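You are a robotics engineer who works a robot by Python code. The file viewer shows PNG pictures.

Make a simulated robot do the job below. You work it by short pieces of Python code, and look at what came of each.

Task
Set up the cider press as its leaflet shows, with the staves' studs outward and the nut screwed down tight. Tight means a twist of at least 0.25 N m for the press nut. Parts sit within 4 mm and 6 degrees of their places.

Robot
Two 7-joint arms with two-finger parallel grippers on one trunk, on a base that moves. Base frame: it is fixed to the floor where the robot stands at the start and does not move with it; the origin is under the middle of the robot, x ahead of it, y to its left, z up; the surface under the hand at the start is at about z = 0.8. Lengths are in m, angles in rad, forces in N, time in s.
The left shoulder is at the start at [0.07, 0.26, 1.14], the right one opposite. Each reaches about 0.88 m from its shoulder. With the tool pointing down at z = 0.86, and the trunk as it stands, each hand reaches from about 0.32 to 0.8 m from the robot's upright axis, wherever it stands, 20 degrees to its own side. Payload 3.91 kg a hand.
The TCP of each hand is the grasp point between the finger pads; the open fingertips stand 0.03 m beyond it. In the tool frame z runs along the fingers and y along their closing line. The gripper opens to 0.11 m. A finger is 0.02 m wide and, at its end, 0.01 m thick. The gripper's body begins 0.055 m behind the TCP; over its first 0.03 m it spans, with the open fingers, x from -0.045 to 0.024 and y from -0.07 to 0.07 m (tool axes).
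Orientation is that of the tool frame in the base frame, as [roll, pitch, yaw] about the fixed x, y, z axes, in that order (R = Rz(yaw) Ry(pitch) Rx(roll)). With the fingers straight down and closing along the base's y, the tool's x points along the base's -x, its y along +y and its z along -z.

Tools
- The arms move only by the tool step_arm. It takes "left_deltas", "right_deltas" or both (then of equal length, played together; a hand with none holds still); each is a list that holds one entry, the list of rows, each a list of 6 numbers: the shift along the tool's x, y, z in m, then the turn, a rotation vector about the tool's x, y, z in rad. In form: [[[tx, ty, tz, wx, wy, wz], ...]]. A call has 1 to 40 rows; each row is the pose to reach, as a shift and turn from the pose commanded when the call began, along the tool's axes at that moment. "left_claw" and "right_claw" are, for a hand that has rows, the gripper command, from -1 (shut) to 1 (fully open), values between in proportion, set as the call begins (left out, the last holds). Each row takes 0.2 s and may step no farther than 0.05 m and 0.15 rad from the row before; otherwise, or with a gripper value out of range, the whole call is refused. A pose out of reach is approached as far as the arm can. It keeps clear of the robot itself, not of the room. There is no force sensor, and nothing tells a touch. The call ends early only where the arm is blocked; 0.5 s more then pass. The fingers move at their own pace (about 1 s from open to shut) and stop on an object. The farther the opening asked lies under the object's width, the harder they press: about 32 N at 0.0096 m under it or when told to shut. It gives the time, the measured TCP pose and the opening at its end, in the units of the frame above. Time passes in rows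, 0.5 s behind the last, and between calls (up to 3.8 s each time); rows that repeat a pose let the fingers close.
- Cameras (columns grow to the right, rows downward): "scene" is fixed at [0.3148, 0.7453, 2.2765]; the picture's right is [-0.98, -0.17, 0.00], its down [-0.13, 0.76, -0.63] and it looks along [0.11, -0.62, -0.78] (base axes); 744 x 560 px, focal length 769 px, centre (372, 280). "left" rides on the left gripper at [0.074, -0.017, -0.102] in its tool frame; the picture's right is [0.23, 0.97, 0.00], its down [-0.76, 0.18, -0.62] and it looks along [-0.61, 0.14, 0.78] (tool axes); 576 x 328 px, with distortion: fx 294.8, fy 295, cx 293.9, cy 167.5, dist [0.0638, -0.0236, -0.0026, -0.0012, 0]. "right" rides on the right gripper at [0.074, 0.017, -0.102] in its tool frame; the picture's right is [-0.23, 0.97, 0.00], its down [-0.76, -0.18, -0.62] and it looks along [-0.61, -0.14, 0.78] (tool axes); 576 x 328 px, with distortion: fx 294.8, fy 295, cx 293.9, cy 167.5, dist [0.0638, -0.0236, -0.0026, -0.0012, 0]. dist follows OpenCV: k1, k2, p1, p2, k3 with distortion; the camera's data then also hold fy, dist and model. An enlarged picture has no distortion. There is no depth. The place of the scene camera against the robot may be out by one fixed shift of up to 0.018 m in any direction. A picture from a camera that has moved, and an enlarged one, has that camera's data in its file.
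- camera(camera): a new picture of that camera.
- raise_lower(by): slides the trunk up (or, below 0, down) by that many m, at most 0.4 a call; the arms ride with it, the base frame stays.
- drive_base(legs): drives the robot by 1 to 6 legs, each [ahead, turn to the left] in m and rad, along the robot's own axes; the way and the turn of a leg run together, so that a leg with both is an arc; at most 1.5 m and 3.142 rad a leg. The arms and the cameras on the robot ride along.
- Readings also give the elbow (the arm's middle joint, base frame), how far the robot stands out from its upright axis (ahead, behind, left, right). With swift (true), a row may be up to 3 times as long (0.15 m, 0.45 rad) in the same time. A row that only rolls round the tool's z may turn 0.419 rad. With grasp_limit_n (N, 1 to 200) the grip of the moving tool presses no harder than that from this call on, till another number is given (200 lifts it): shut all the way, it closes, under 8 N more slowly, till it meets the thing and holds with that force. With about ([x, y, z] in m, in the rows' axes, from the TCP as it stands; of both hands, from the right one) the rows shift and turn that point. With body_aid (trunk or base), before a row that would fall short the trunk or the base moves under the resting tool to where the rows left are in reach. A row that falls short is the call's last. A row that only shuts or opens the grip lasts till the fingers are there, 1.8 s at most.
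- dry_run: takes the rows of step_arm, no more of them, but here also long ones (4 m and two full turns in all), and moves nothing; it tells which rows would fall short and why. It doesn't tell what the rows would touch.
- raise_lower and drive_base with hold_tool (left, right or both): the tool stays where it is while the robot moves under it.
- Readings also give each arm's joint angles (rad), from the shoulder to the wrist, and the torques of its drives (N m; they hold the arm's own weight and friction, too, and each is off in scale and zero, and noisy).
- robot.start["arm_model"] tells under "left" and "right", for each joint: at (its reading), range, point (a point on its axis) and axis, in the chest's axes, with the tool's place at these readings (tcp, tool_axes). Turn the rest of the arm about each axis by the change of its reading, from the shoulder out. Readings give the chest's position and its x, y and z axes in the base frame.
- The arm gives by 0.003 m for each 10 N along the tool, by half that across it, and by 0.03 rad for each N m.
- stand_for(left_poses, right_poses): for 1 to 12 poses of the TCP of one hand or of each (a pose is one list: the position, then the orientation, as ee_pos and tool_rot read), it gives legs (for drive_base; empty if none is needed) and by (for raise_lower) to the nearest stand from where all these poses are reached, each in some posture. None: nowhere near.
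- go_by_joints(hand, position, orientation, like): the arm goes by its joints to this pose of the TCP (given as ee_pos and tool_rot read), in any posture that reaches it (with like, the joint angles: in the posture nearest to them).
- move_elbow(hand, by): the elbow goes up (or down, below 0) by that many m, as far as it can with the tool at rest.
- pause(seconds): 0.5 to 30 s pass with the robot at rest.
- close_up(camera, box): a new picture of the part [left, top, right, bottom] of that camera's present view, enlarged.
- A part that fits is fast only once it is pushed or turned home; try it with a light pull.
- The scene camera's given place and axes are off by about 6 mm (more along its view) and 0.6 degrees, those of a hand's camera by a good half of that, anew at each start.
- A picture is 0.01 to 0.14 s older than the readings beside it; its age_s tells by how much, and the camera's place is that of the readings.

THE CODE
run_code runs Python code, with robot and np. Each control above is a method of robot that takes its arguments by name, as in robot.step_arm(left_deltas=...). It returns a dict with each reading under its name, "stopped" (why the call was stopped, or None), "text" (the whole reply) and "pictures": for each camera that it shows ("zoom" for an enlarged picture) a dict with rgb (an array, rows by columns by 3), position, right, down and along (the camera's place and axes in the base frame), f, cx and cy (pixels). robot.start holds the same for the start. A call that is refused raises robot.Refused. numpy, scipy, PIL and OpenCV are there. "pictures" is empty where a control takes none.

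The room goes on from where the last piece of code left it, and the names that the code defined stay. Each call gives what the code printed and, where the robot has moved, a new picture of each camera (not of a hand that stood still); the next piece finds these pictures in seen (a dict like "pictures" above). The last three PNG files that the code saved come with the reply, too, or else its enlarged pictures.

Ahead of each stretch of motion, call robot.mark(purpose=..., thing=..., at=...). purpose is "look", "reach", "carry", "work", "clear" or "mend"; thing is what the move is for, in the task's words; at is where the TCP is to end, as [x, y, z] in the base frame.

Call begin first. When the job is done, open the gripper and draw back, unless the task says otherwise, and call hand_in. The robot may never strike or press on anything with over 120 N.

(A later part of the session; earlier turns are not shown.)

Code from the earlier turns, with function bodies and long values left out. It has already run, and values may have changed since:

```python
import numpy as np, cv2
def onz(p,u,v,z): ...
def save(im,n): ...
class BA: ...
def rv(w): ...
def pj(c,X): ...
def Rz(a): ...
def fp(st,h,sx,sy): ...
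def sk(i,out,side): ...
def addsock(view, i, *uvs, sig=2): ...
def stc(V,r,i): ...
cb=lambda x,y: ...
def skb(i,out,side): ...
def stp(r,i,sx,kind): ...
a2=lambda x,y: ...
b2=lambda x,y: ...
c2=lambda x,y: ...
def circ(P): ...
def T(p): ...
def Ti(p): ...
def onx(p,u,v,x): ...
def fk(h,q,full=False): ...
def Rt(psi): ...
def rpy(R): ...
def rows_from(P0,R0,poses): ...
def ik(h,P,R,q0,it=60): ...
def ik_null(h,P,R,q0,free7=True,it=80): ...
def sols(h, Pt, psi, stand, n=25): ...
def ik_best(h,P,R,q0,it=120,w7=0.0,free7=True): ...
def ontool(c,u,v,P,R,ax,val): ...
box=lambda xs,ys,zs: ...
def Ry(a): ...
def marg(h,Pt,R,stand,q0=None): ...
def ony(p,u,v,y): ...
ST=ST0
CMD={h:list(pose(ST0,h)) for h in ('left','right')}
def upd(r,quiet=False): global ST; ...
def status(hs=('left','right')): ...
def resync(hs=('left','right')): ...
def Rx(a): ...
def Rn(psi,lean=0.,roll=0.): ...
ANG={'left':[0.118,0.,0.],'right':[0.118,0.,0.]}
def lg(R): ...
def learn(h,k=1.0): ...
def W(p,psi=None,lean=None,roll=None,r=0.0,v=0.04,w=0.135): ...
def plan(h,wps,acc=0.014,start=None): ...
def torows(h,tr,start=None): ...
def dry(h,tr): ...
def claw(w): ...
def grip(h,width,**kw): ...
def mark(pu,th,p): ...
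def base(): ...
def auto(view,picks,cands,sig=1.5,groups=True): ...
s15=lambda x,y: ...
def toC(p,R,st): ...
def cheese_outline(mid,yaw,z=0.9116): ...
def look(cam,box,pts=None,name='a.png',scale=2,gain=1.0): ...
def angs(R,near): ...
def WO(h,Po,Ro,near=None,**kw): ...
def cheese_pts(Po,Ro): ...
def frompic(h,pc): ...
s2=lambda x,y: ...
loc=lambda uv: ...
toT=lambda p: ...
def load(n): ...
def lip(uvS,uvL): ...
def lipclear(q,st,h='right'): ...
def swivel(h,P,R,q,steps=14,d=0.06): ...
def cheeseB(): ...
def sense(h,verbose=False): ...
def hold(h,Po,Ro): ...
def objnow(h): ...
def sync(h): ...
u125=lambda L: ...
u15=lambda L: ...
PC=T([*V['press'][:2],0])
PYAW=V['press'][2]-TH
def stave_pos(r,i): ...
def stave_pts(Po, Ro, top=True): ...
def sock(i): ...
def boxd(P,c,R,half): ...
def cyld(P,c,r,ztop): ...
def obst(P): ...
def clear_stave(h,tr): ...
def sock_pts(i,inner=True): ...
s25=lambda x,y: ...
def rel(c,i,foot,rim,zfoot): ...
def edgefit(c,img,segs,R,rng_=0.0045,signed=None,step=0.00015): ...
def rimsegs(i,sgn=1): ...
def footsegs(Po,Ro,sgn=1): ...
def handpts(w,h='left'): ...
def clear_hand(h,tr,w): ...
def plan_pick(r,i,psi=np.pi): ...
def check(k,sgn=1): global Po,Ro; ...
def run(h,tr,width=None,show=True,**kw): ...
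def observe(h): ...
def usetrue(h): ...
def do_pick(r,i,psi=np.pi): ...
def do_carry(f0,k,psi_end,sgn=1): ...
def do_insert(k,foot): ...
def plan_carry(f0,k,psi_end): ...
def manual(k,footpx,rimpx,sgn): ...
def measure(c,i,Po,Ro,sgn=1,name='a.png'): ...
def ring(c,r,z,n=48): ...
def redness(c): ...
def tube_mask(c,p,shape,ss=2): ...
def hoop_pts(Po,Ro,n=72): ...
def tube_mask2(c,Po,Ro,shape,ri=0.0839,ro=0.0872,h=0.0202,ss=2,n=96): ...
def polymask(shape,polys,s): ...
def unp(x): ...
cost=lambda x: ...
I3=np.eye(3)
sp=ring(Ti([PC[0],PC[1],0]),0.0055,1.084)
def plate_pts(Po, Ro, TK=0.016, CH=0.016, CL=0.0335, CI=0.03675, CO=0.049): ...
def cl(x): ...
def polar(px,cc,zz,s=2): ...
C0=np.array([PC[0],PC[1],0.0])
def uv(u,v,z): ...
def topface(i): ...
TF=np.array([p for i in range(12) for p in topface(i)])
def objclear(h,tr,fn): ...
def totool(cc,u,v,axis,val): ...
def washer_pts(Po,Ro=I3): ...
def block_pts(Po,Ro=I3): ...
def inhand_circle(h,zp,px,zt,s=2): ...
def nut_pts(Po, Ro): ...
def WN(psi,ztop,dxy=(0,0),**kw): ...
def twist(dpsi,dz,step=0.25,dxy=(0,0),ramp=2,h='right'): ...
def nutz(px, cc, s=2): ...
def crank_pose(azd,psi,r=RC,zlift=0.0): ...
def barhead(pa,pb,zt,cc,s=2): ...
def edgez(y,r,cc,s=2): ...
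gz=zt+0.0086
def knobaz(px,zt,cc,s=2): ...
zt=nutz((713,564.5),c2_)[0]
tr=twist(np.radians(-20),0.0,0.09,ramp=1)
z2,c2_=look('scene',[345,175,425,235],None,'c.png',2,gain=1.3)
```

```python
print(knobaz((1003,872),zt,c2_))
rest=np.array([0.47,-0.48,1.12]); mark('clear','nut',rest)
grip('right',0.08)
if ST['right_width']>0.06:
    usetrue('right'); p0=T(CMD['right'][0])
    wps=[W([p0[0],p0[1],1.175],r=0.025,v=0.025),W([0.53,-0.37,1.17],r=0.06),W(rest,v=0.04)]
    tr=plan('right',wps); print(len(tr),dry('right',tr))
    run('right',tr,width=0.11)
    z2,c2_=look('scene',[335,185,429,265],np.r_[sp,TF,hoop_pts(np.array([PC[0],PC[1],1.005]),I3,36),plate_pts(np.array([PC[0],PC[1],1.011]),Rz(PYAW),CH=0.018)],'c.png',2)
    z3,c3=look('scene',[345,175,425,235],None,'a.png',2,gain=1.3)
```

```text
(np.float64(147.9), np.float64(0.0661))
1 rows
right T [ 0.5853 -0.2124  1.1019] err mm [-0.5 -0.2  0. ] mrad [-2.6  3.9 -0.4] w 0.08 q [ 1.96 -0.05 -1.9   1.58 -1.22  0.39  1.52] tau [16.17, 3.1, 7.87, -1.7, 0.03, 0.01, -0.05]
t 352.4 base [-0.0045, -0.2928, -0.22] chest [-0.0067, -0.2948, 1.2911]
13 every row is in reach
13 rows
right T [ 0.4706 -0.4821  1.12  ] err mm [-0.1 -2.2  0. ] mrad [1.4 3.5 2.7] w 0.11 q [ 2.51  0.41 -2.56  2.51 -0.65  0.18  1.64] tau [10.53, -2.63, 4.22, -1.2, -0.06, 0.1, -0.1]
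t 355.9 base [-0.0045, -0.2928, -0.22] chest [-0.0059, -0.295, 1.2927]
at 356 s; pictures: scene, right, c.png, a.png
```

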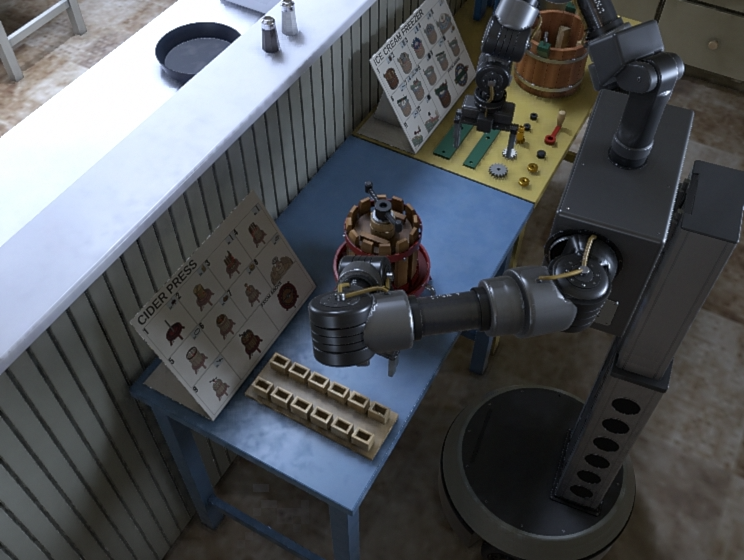

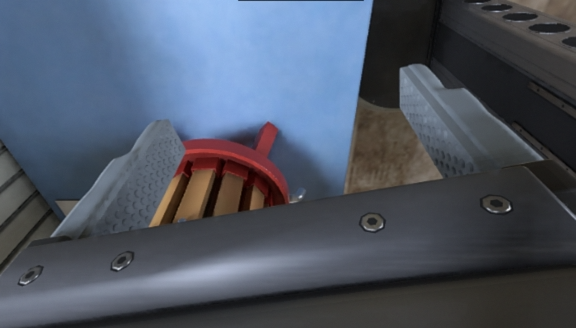

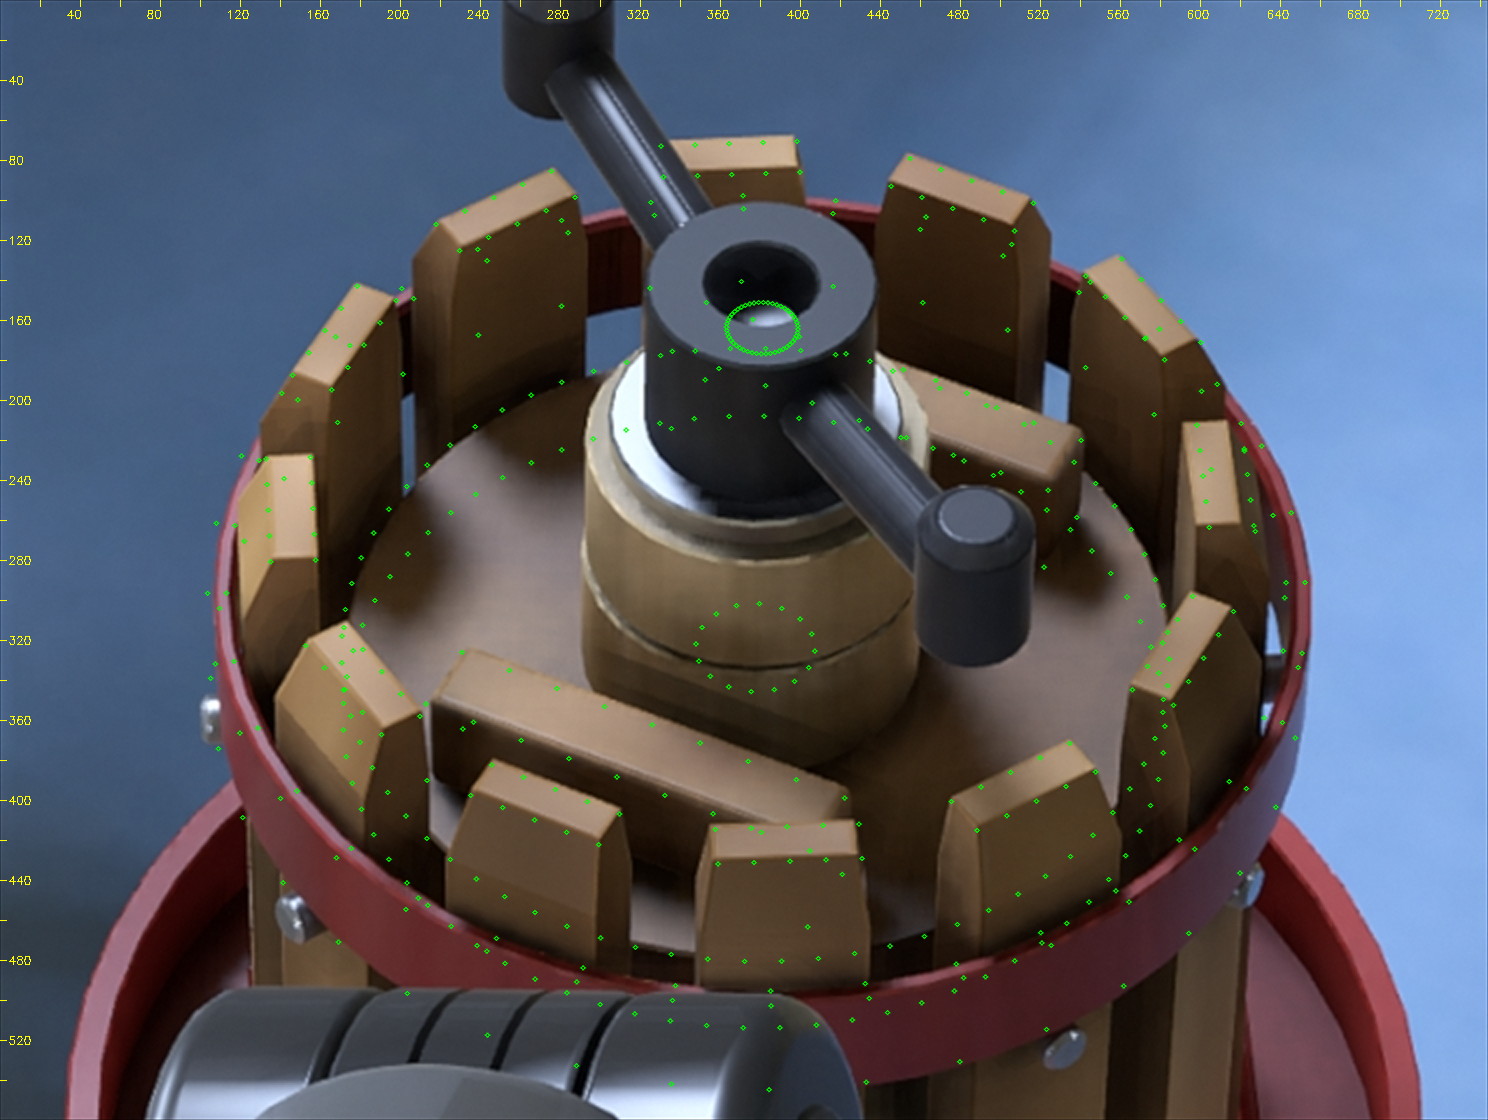

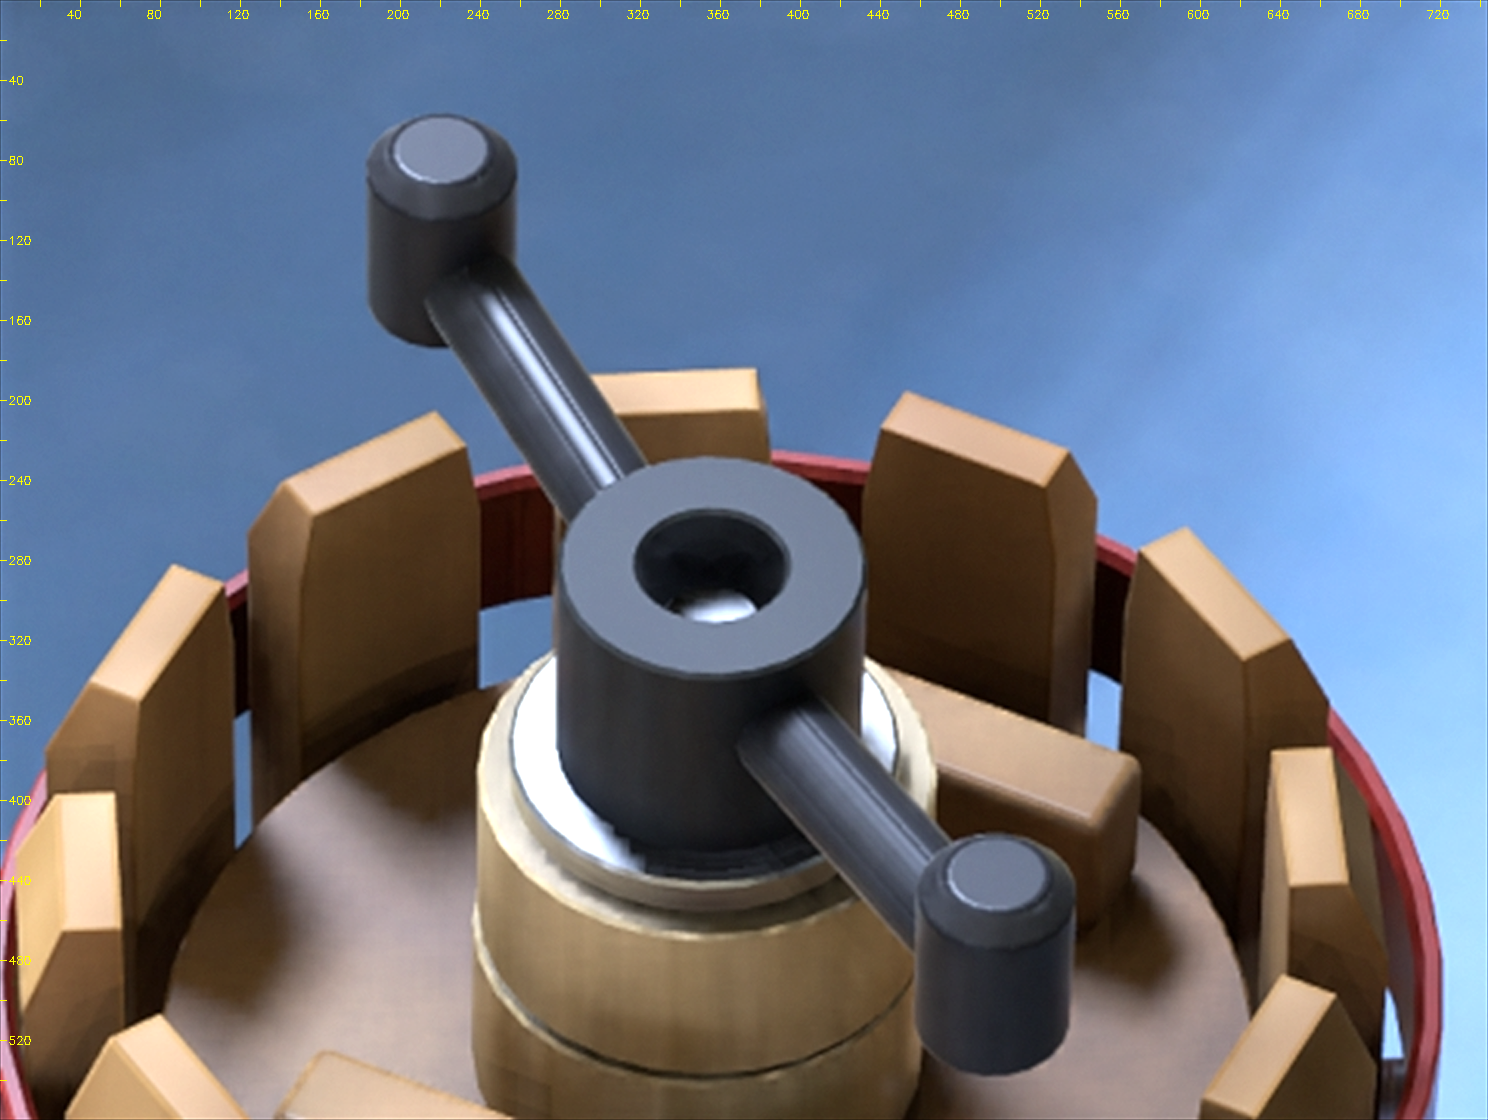

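```python
a=robot.start['pictures']['scene']['rgb']; b=robot.camera(camera='scene')['pictures']['scene']['rgb']
save(cv2.resize(np.hstack([a[:480,110:660],b[:480,110:660]]),None,fx=1.4,fy=1.4,interpolation=cv2.INTER_CUBIC),'a.png')
z4,c4=look('scene',[125,190,320,425],None,'b.png',2,gain=1.6)
z5,c5=look('right',[130,110,320,225],None,'c.png',2,gain=1.2)
```

```text
at 356 s; pictures: a.png, b.png, c.png
```

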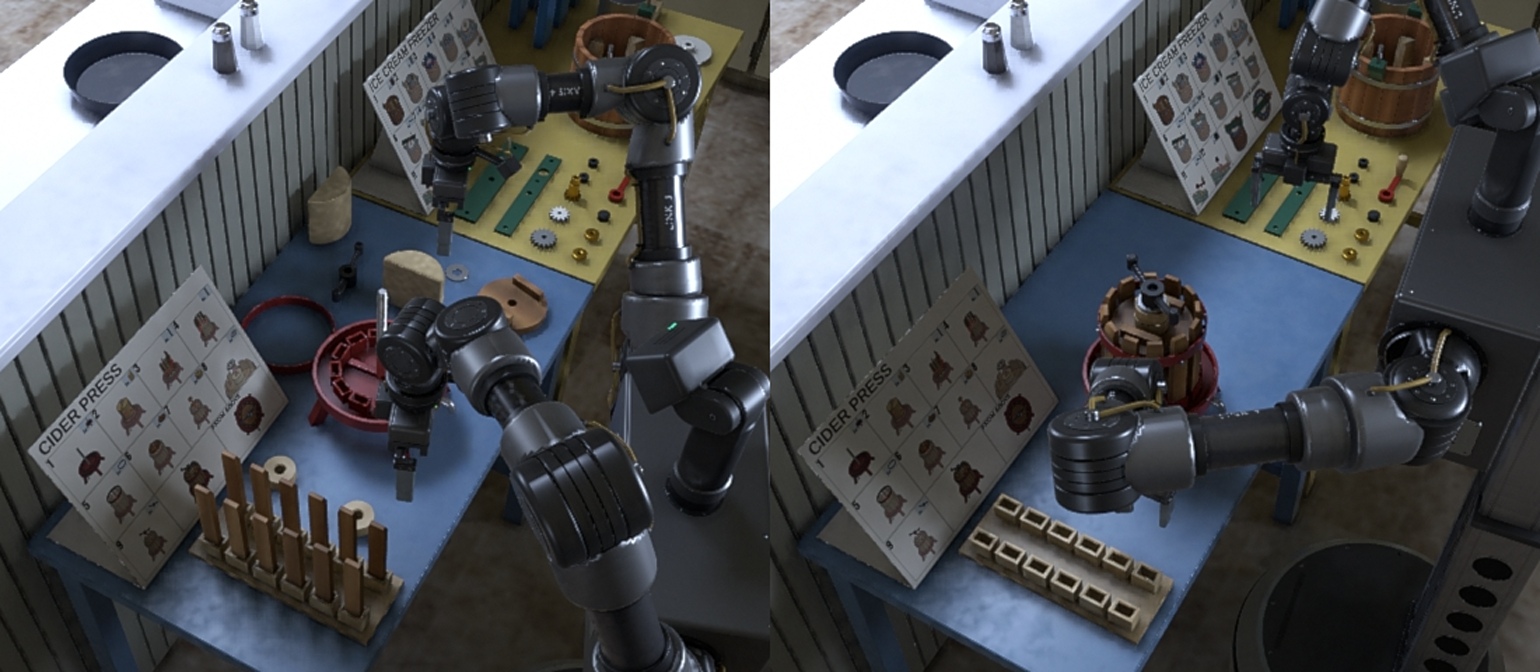

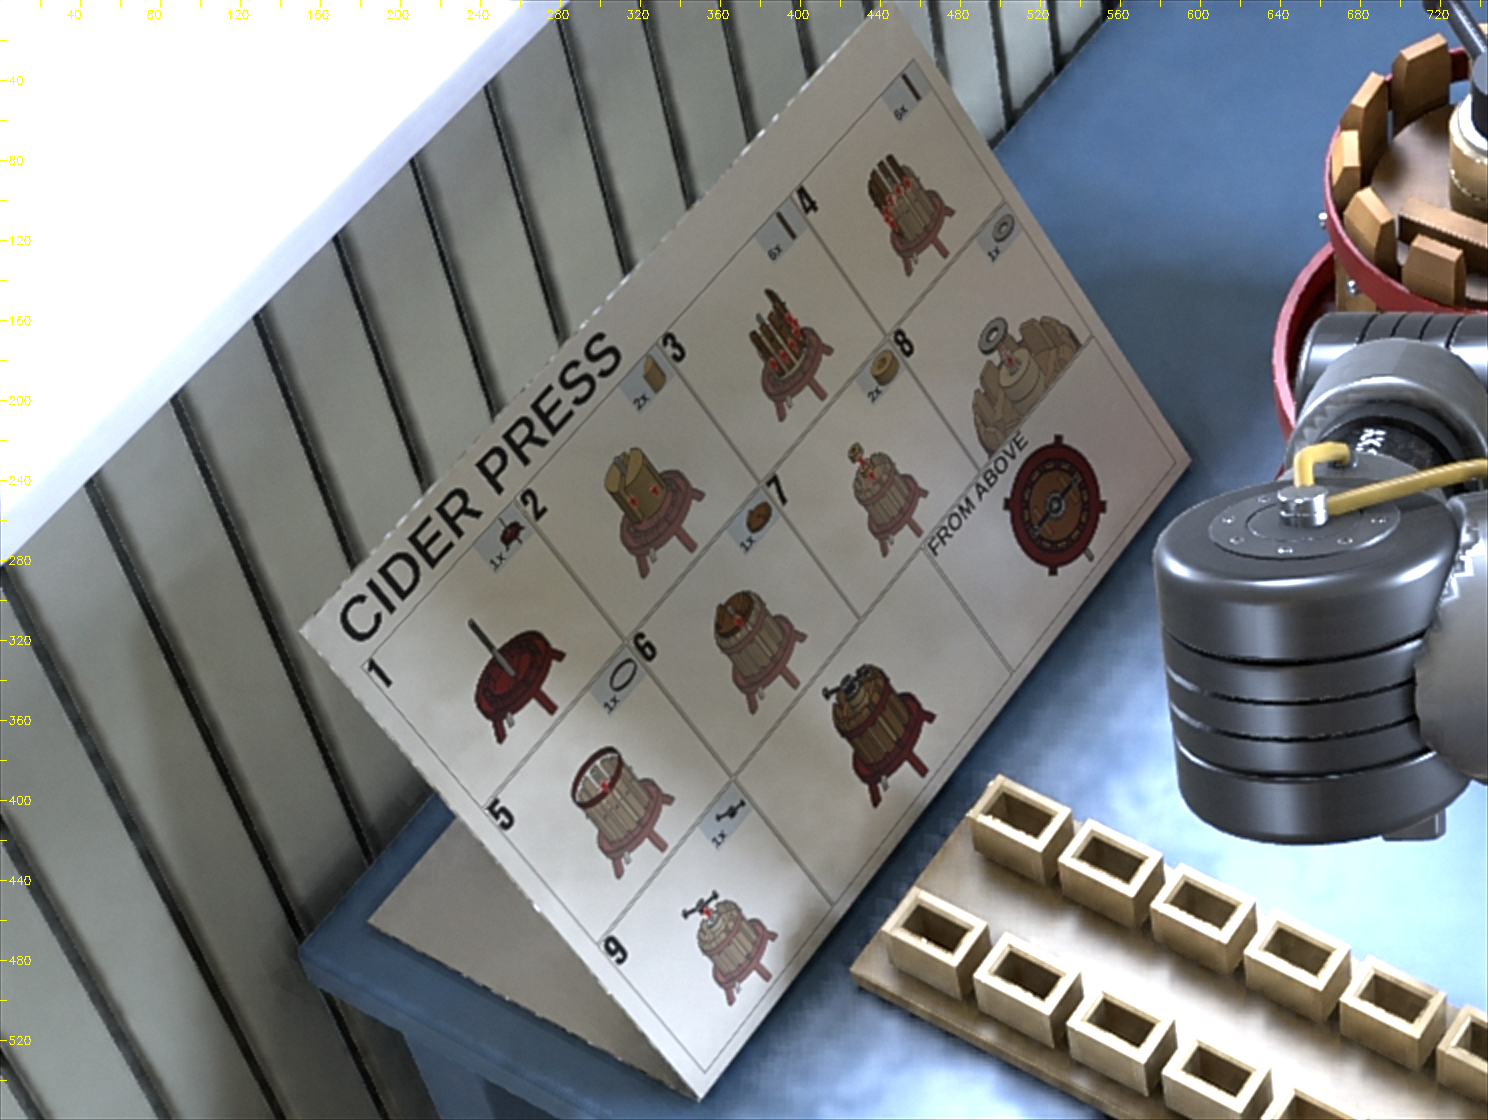

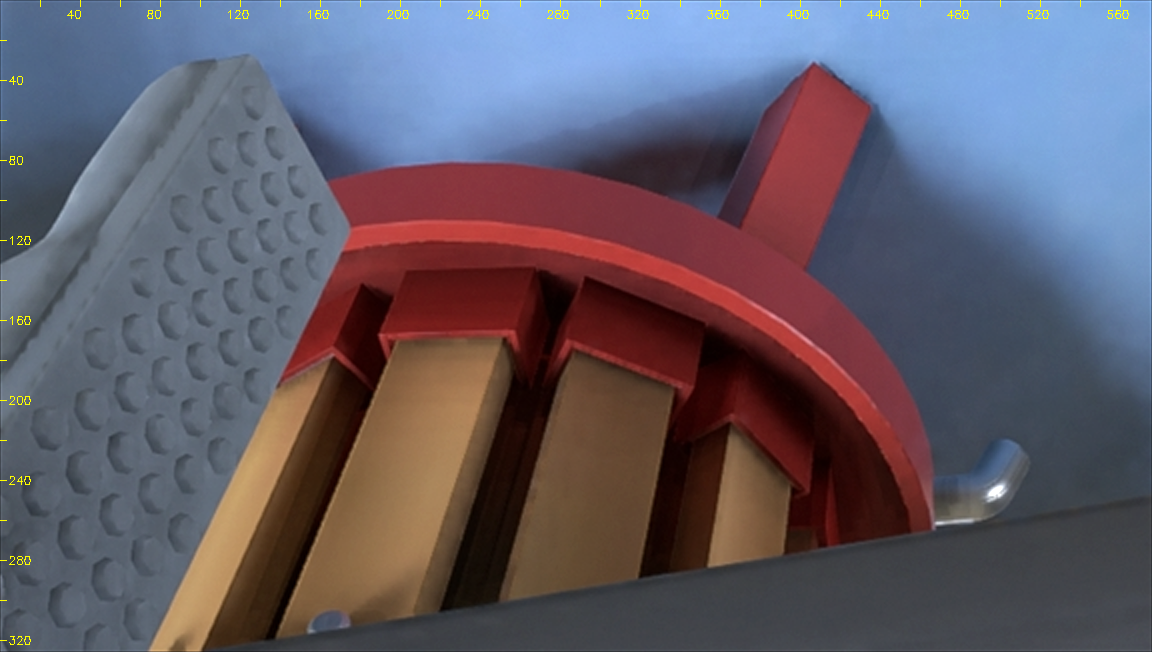

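Request:
hand_in()

```text
Handed in.
```

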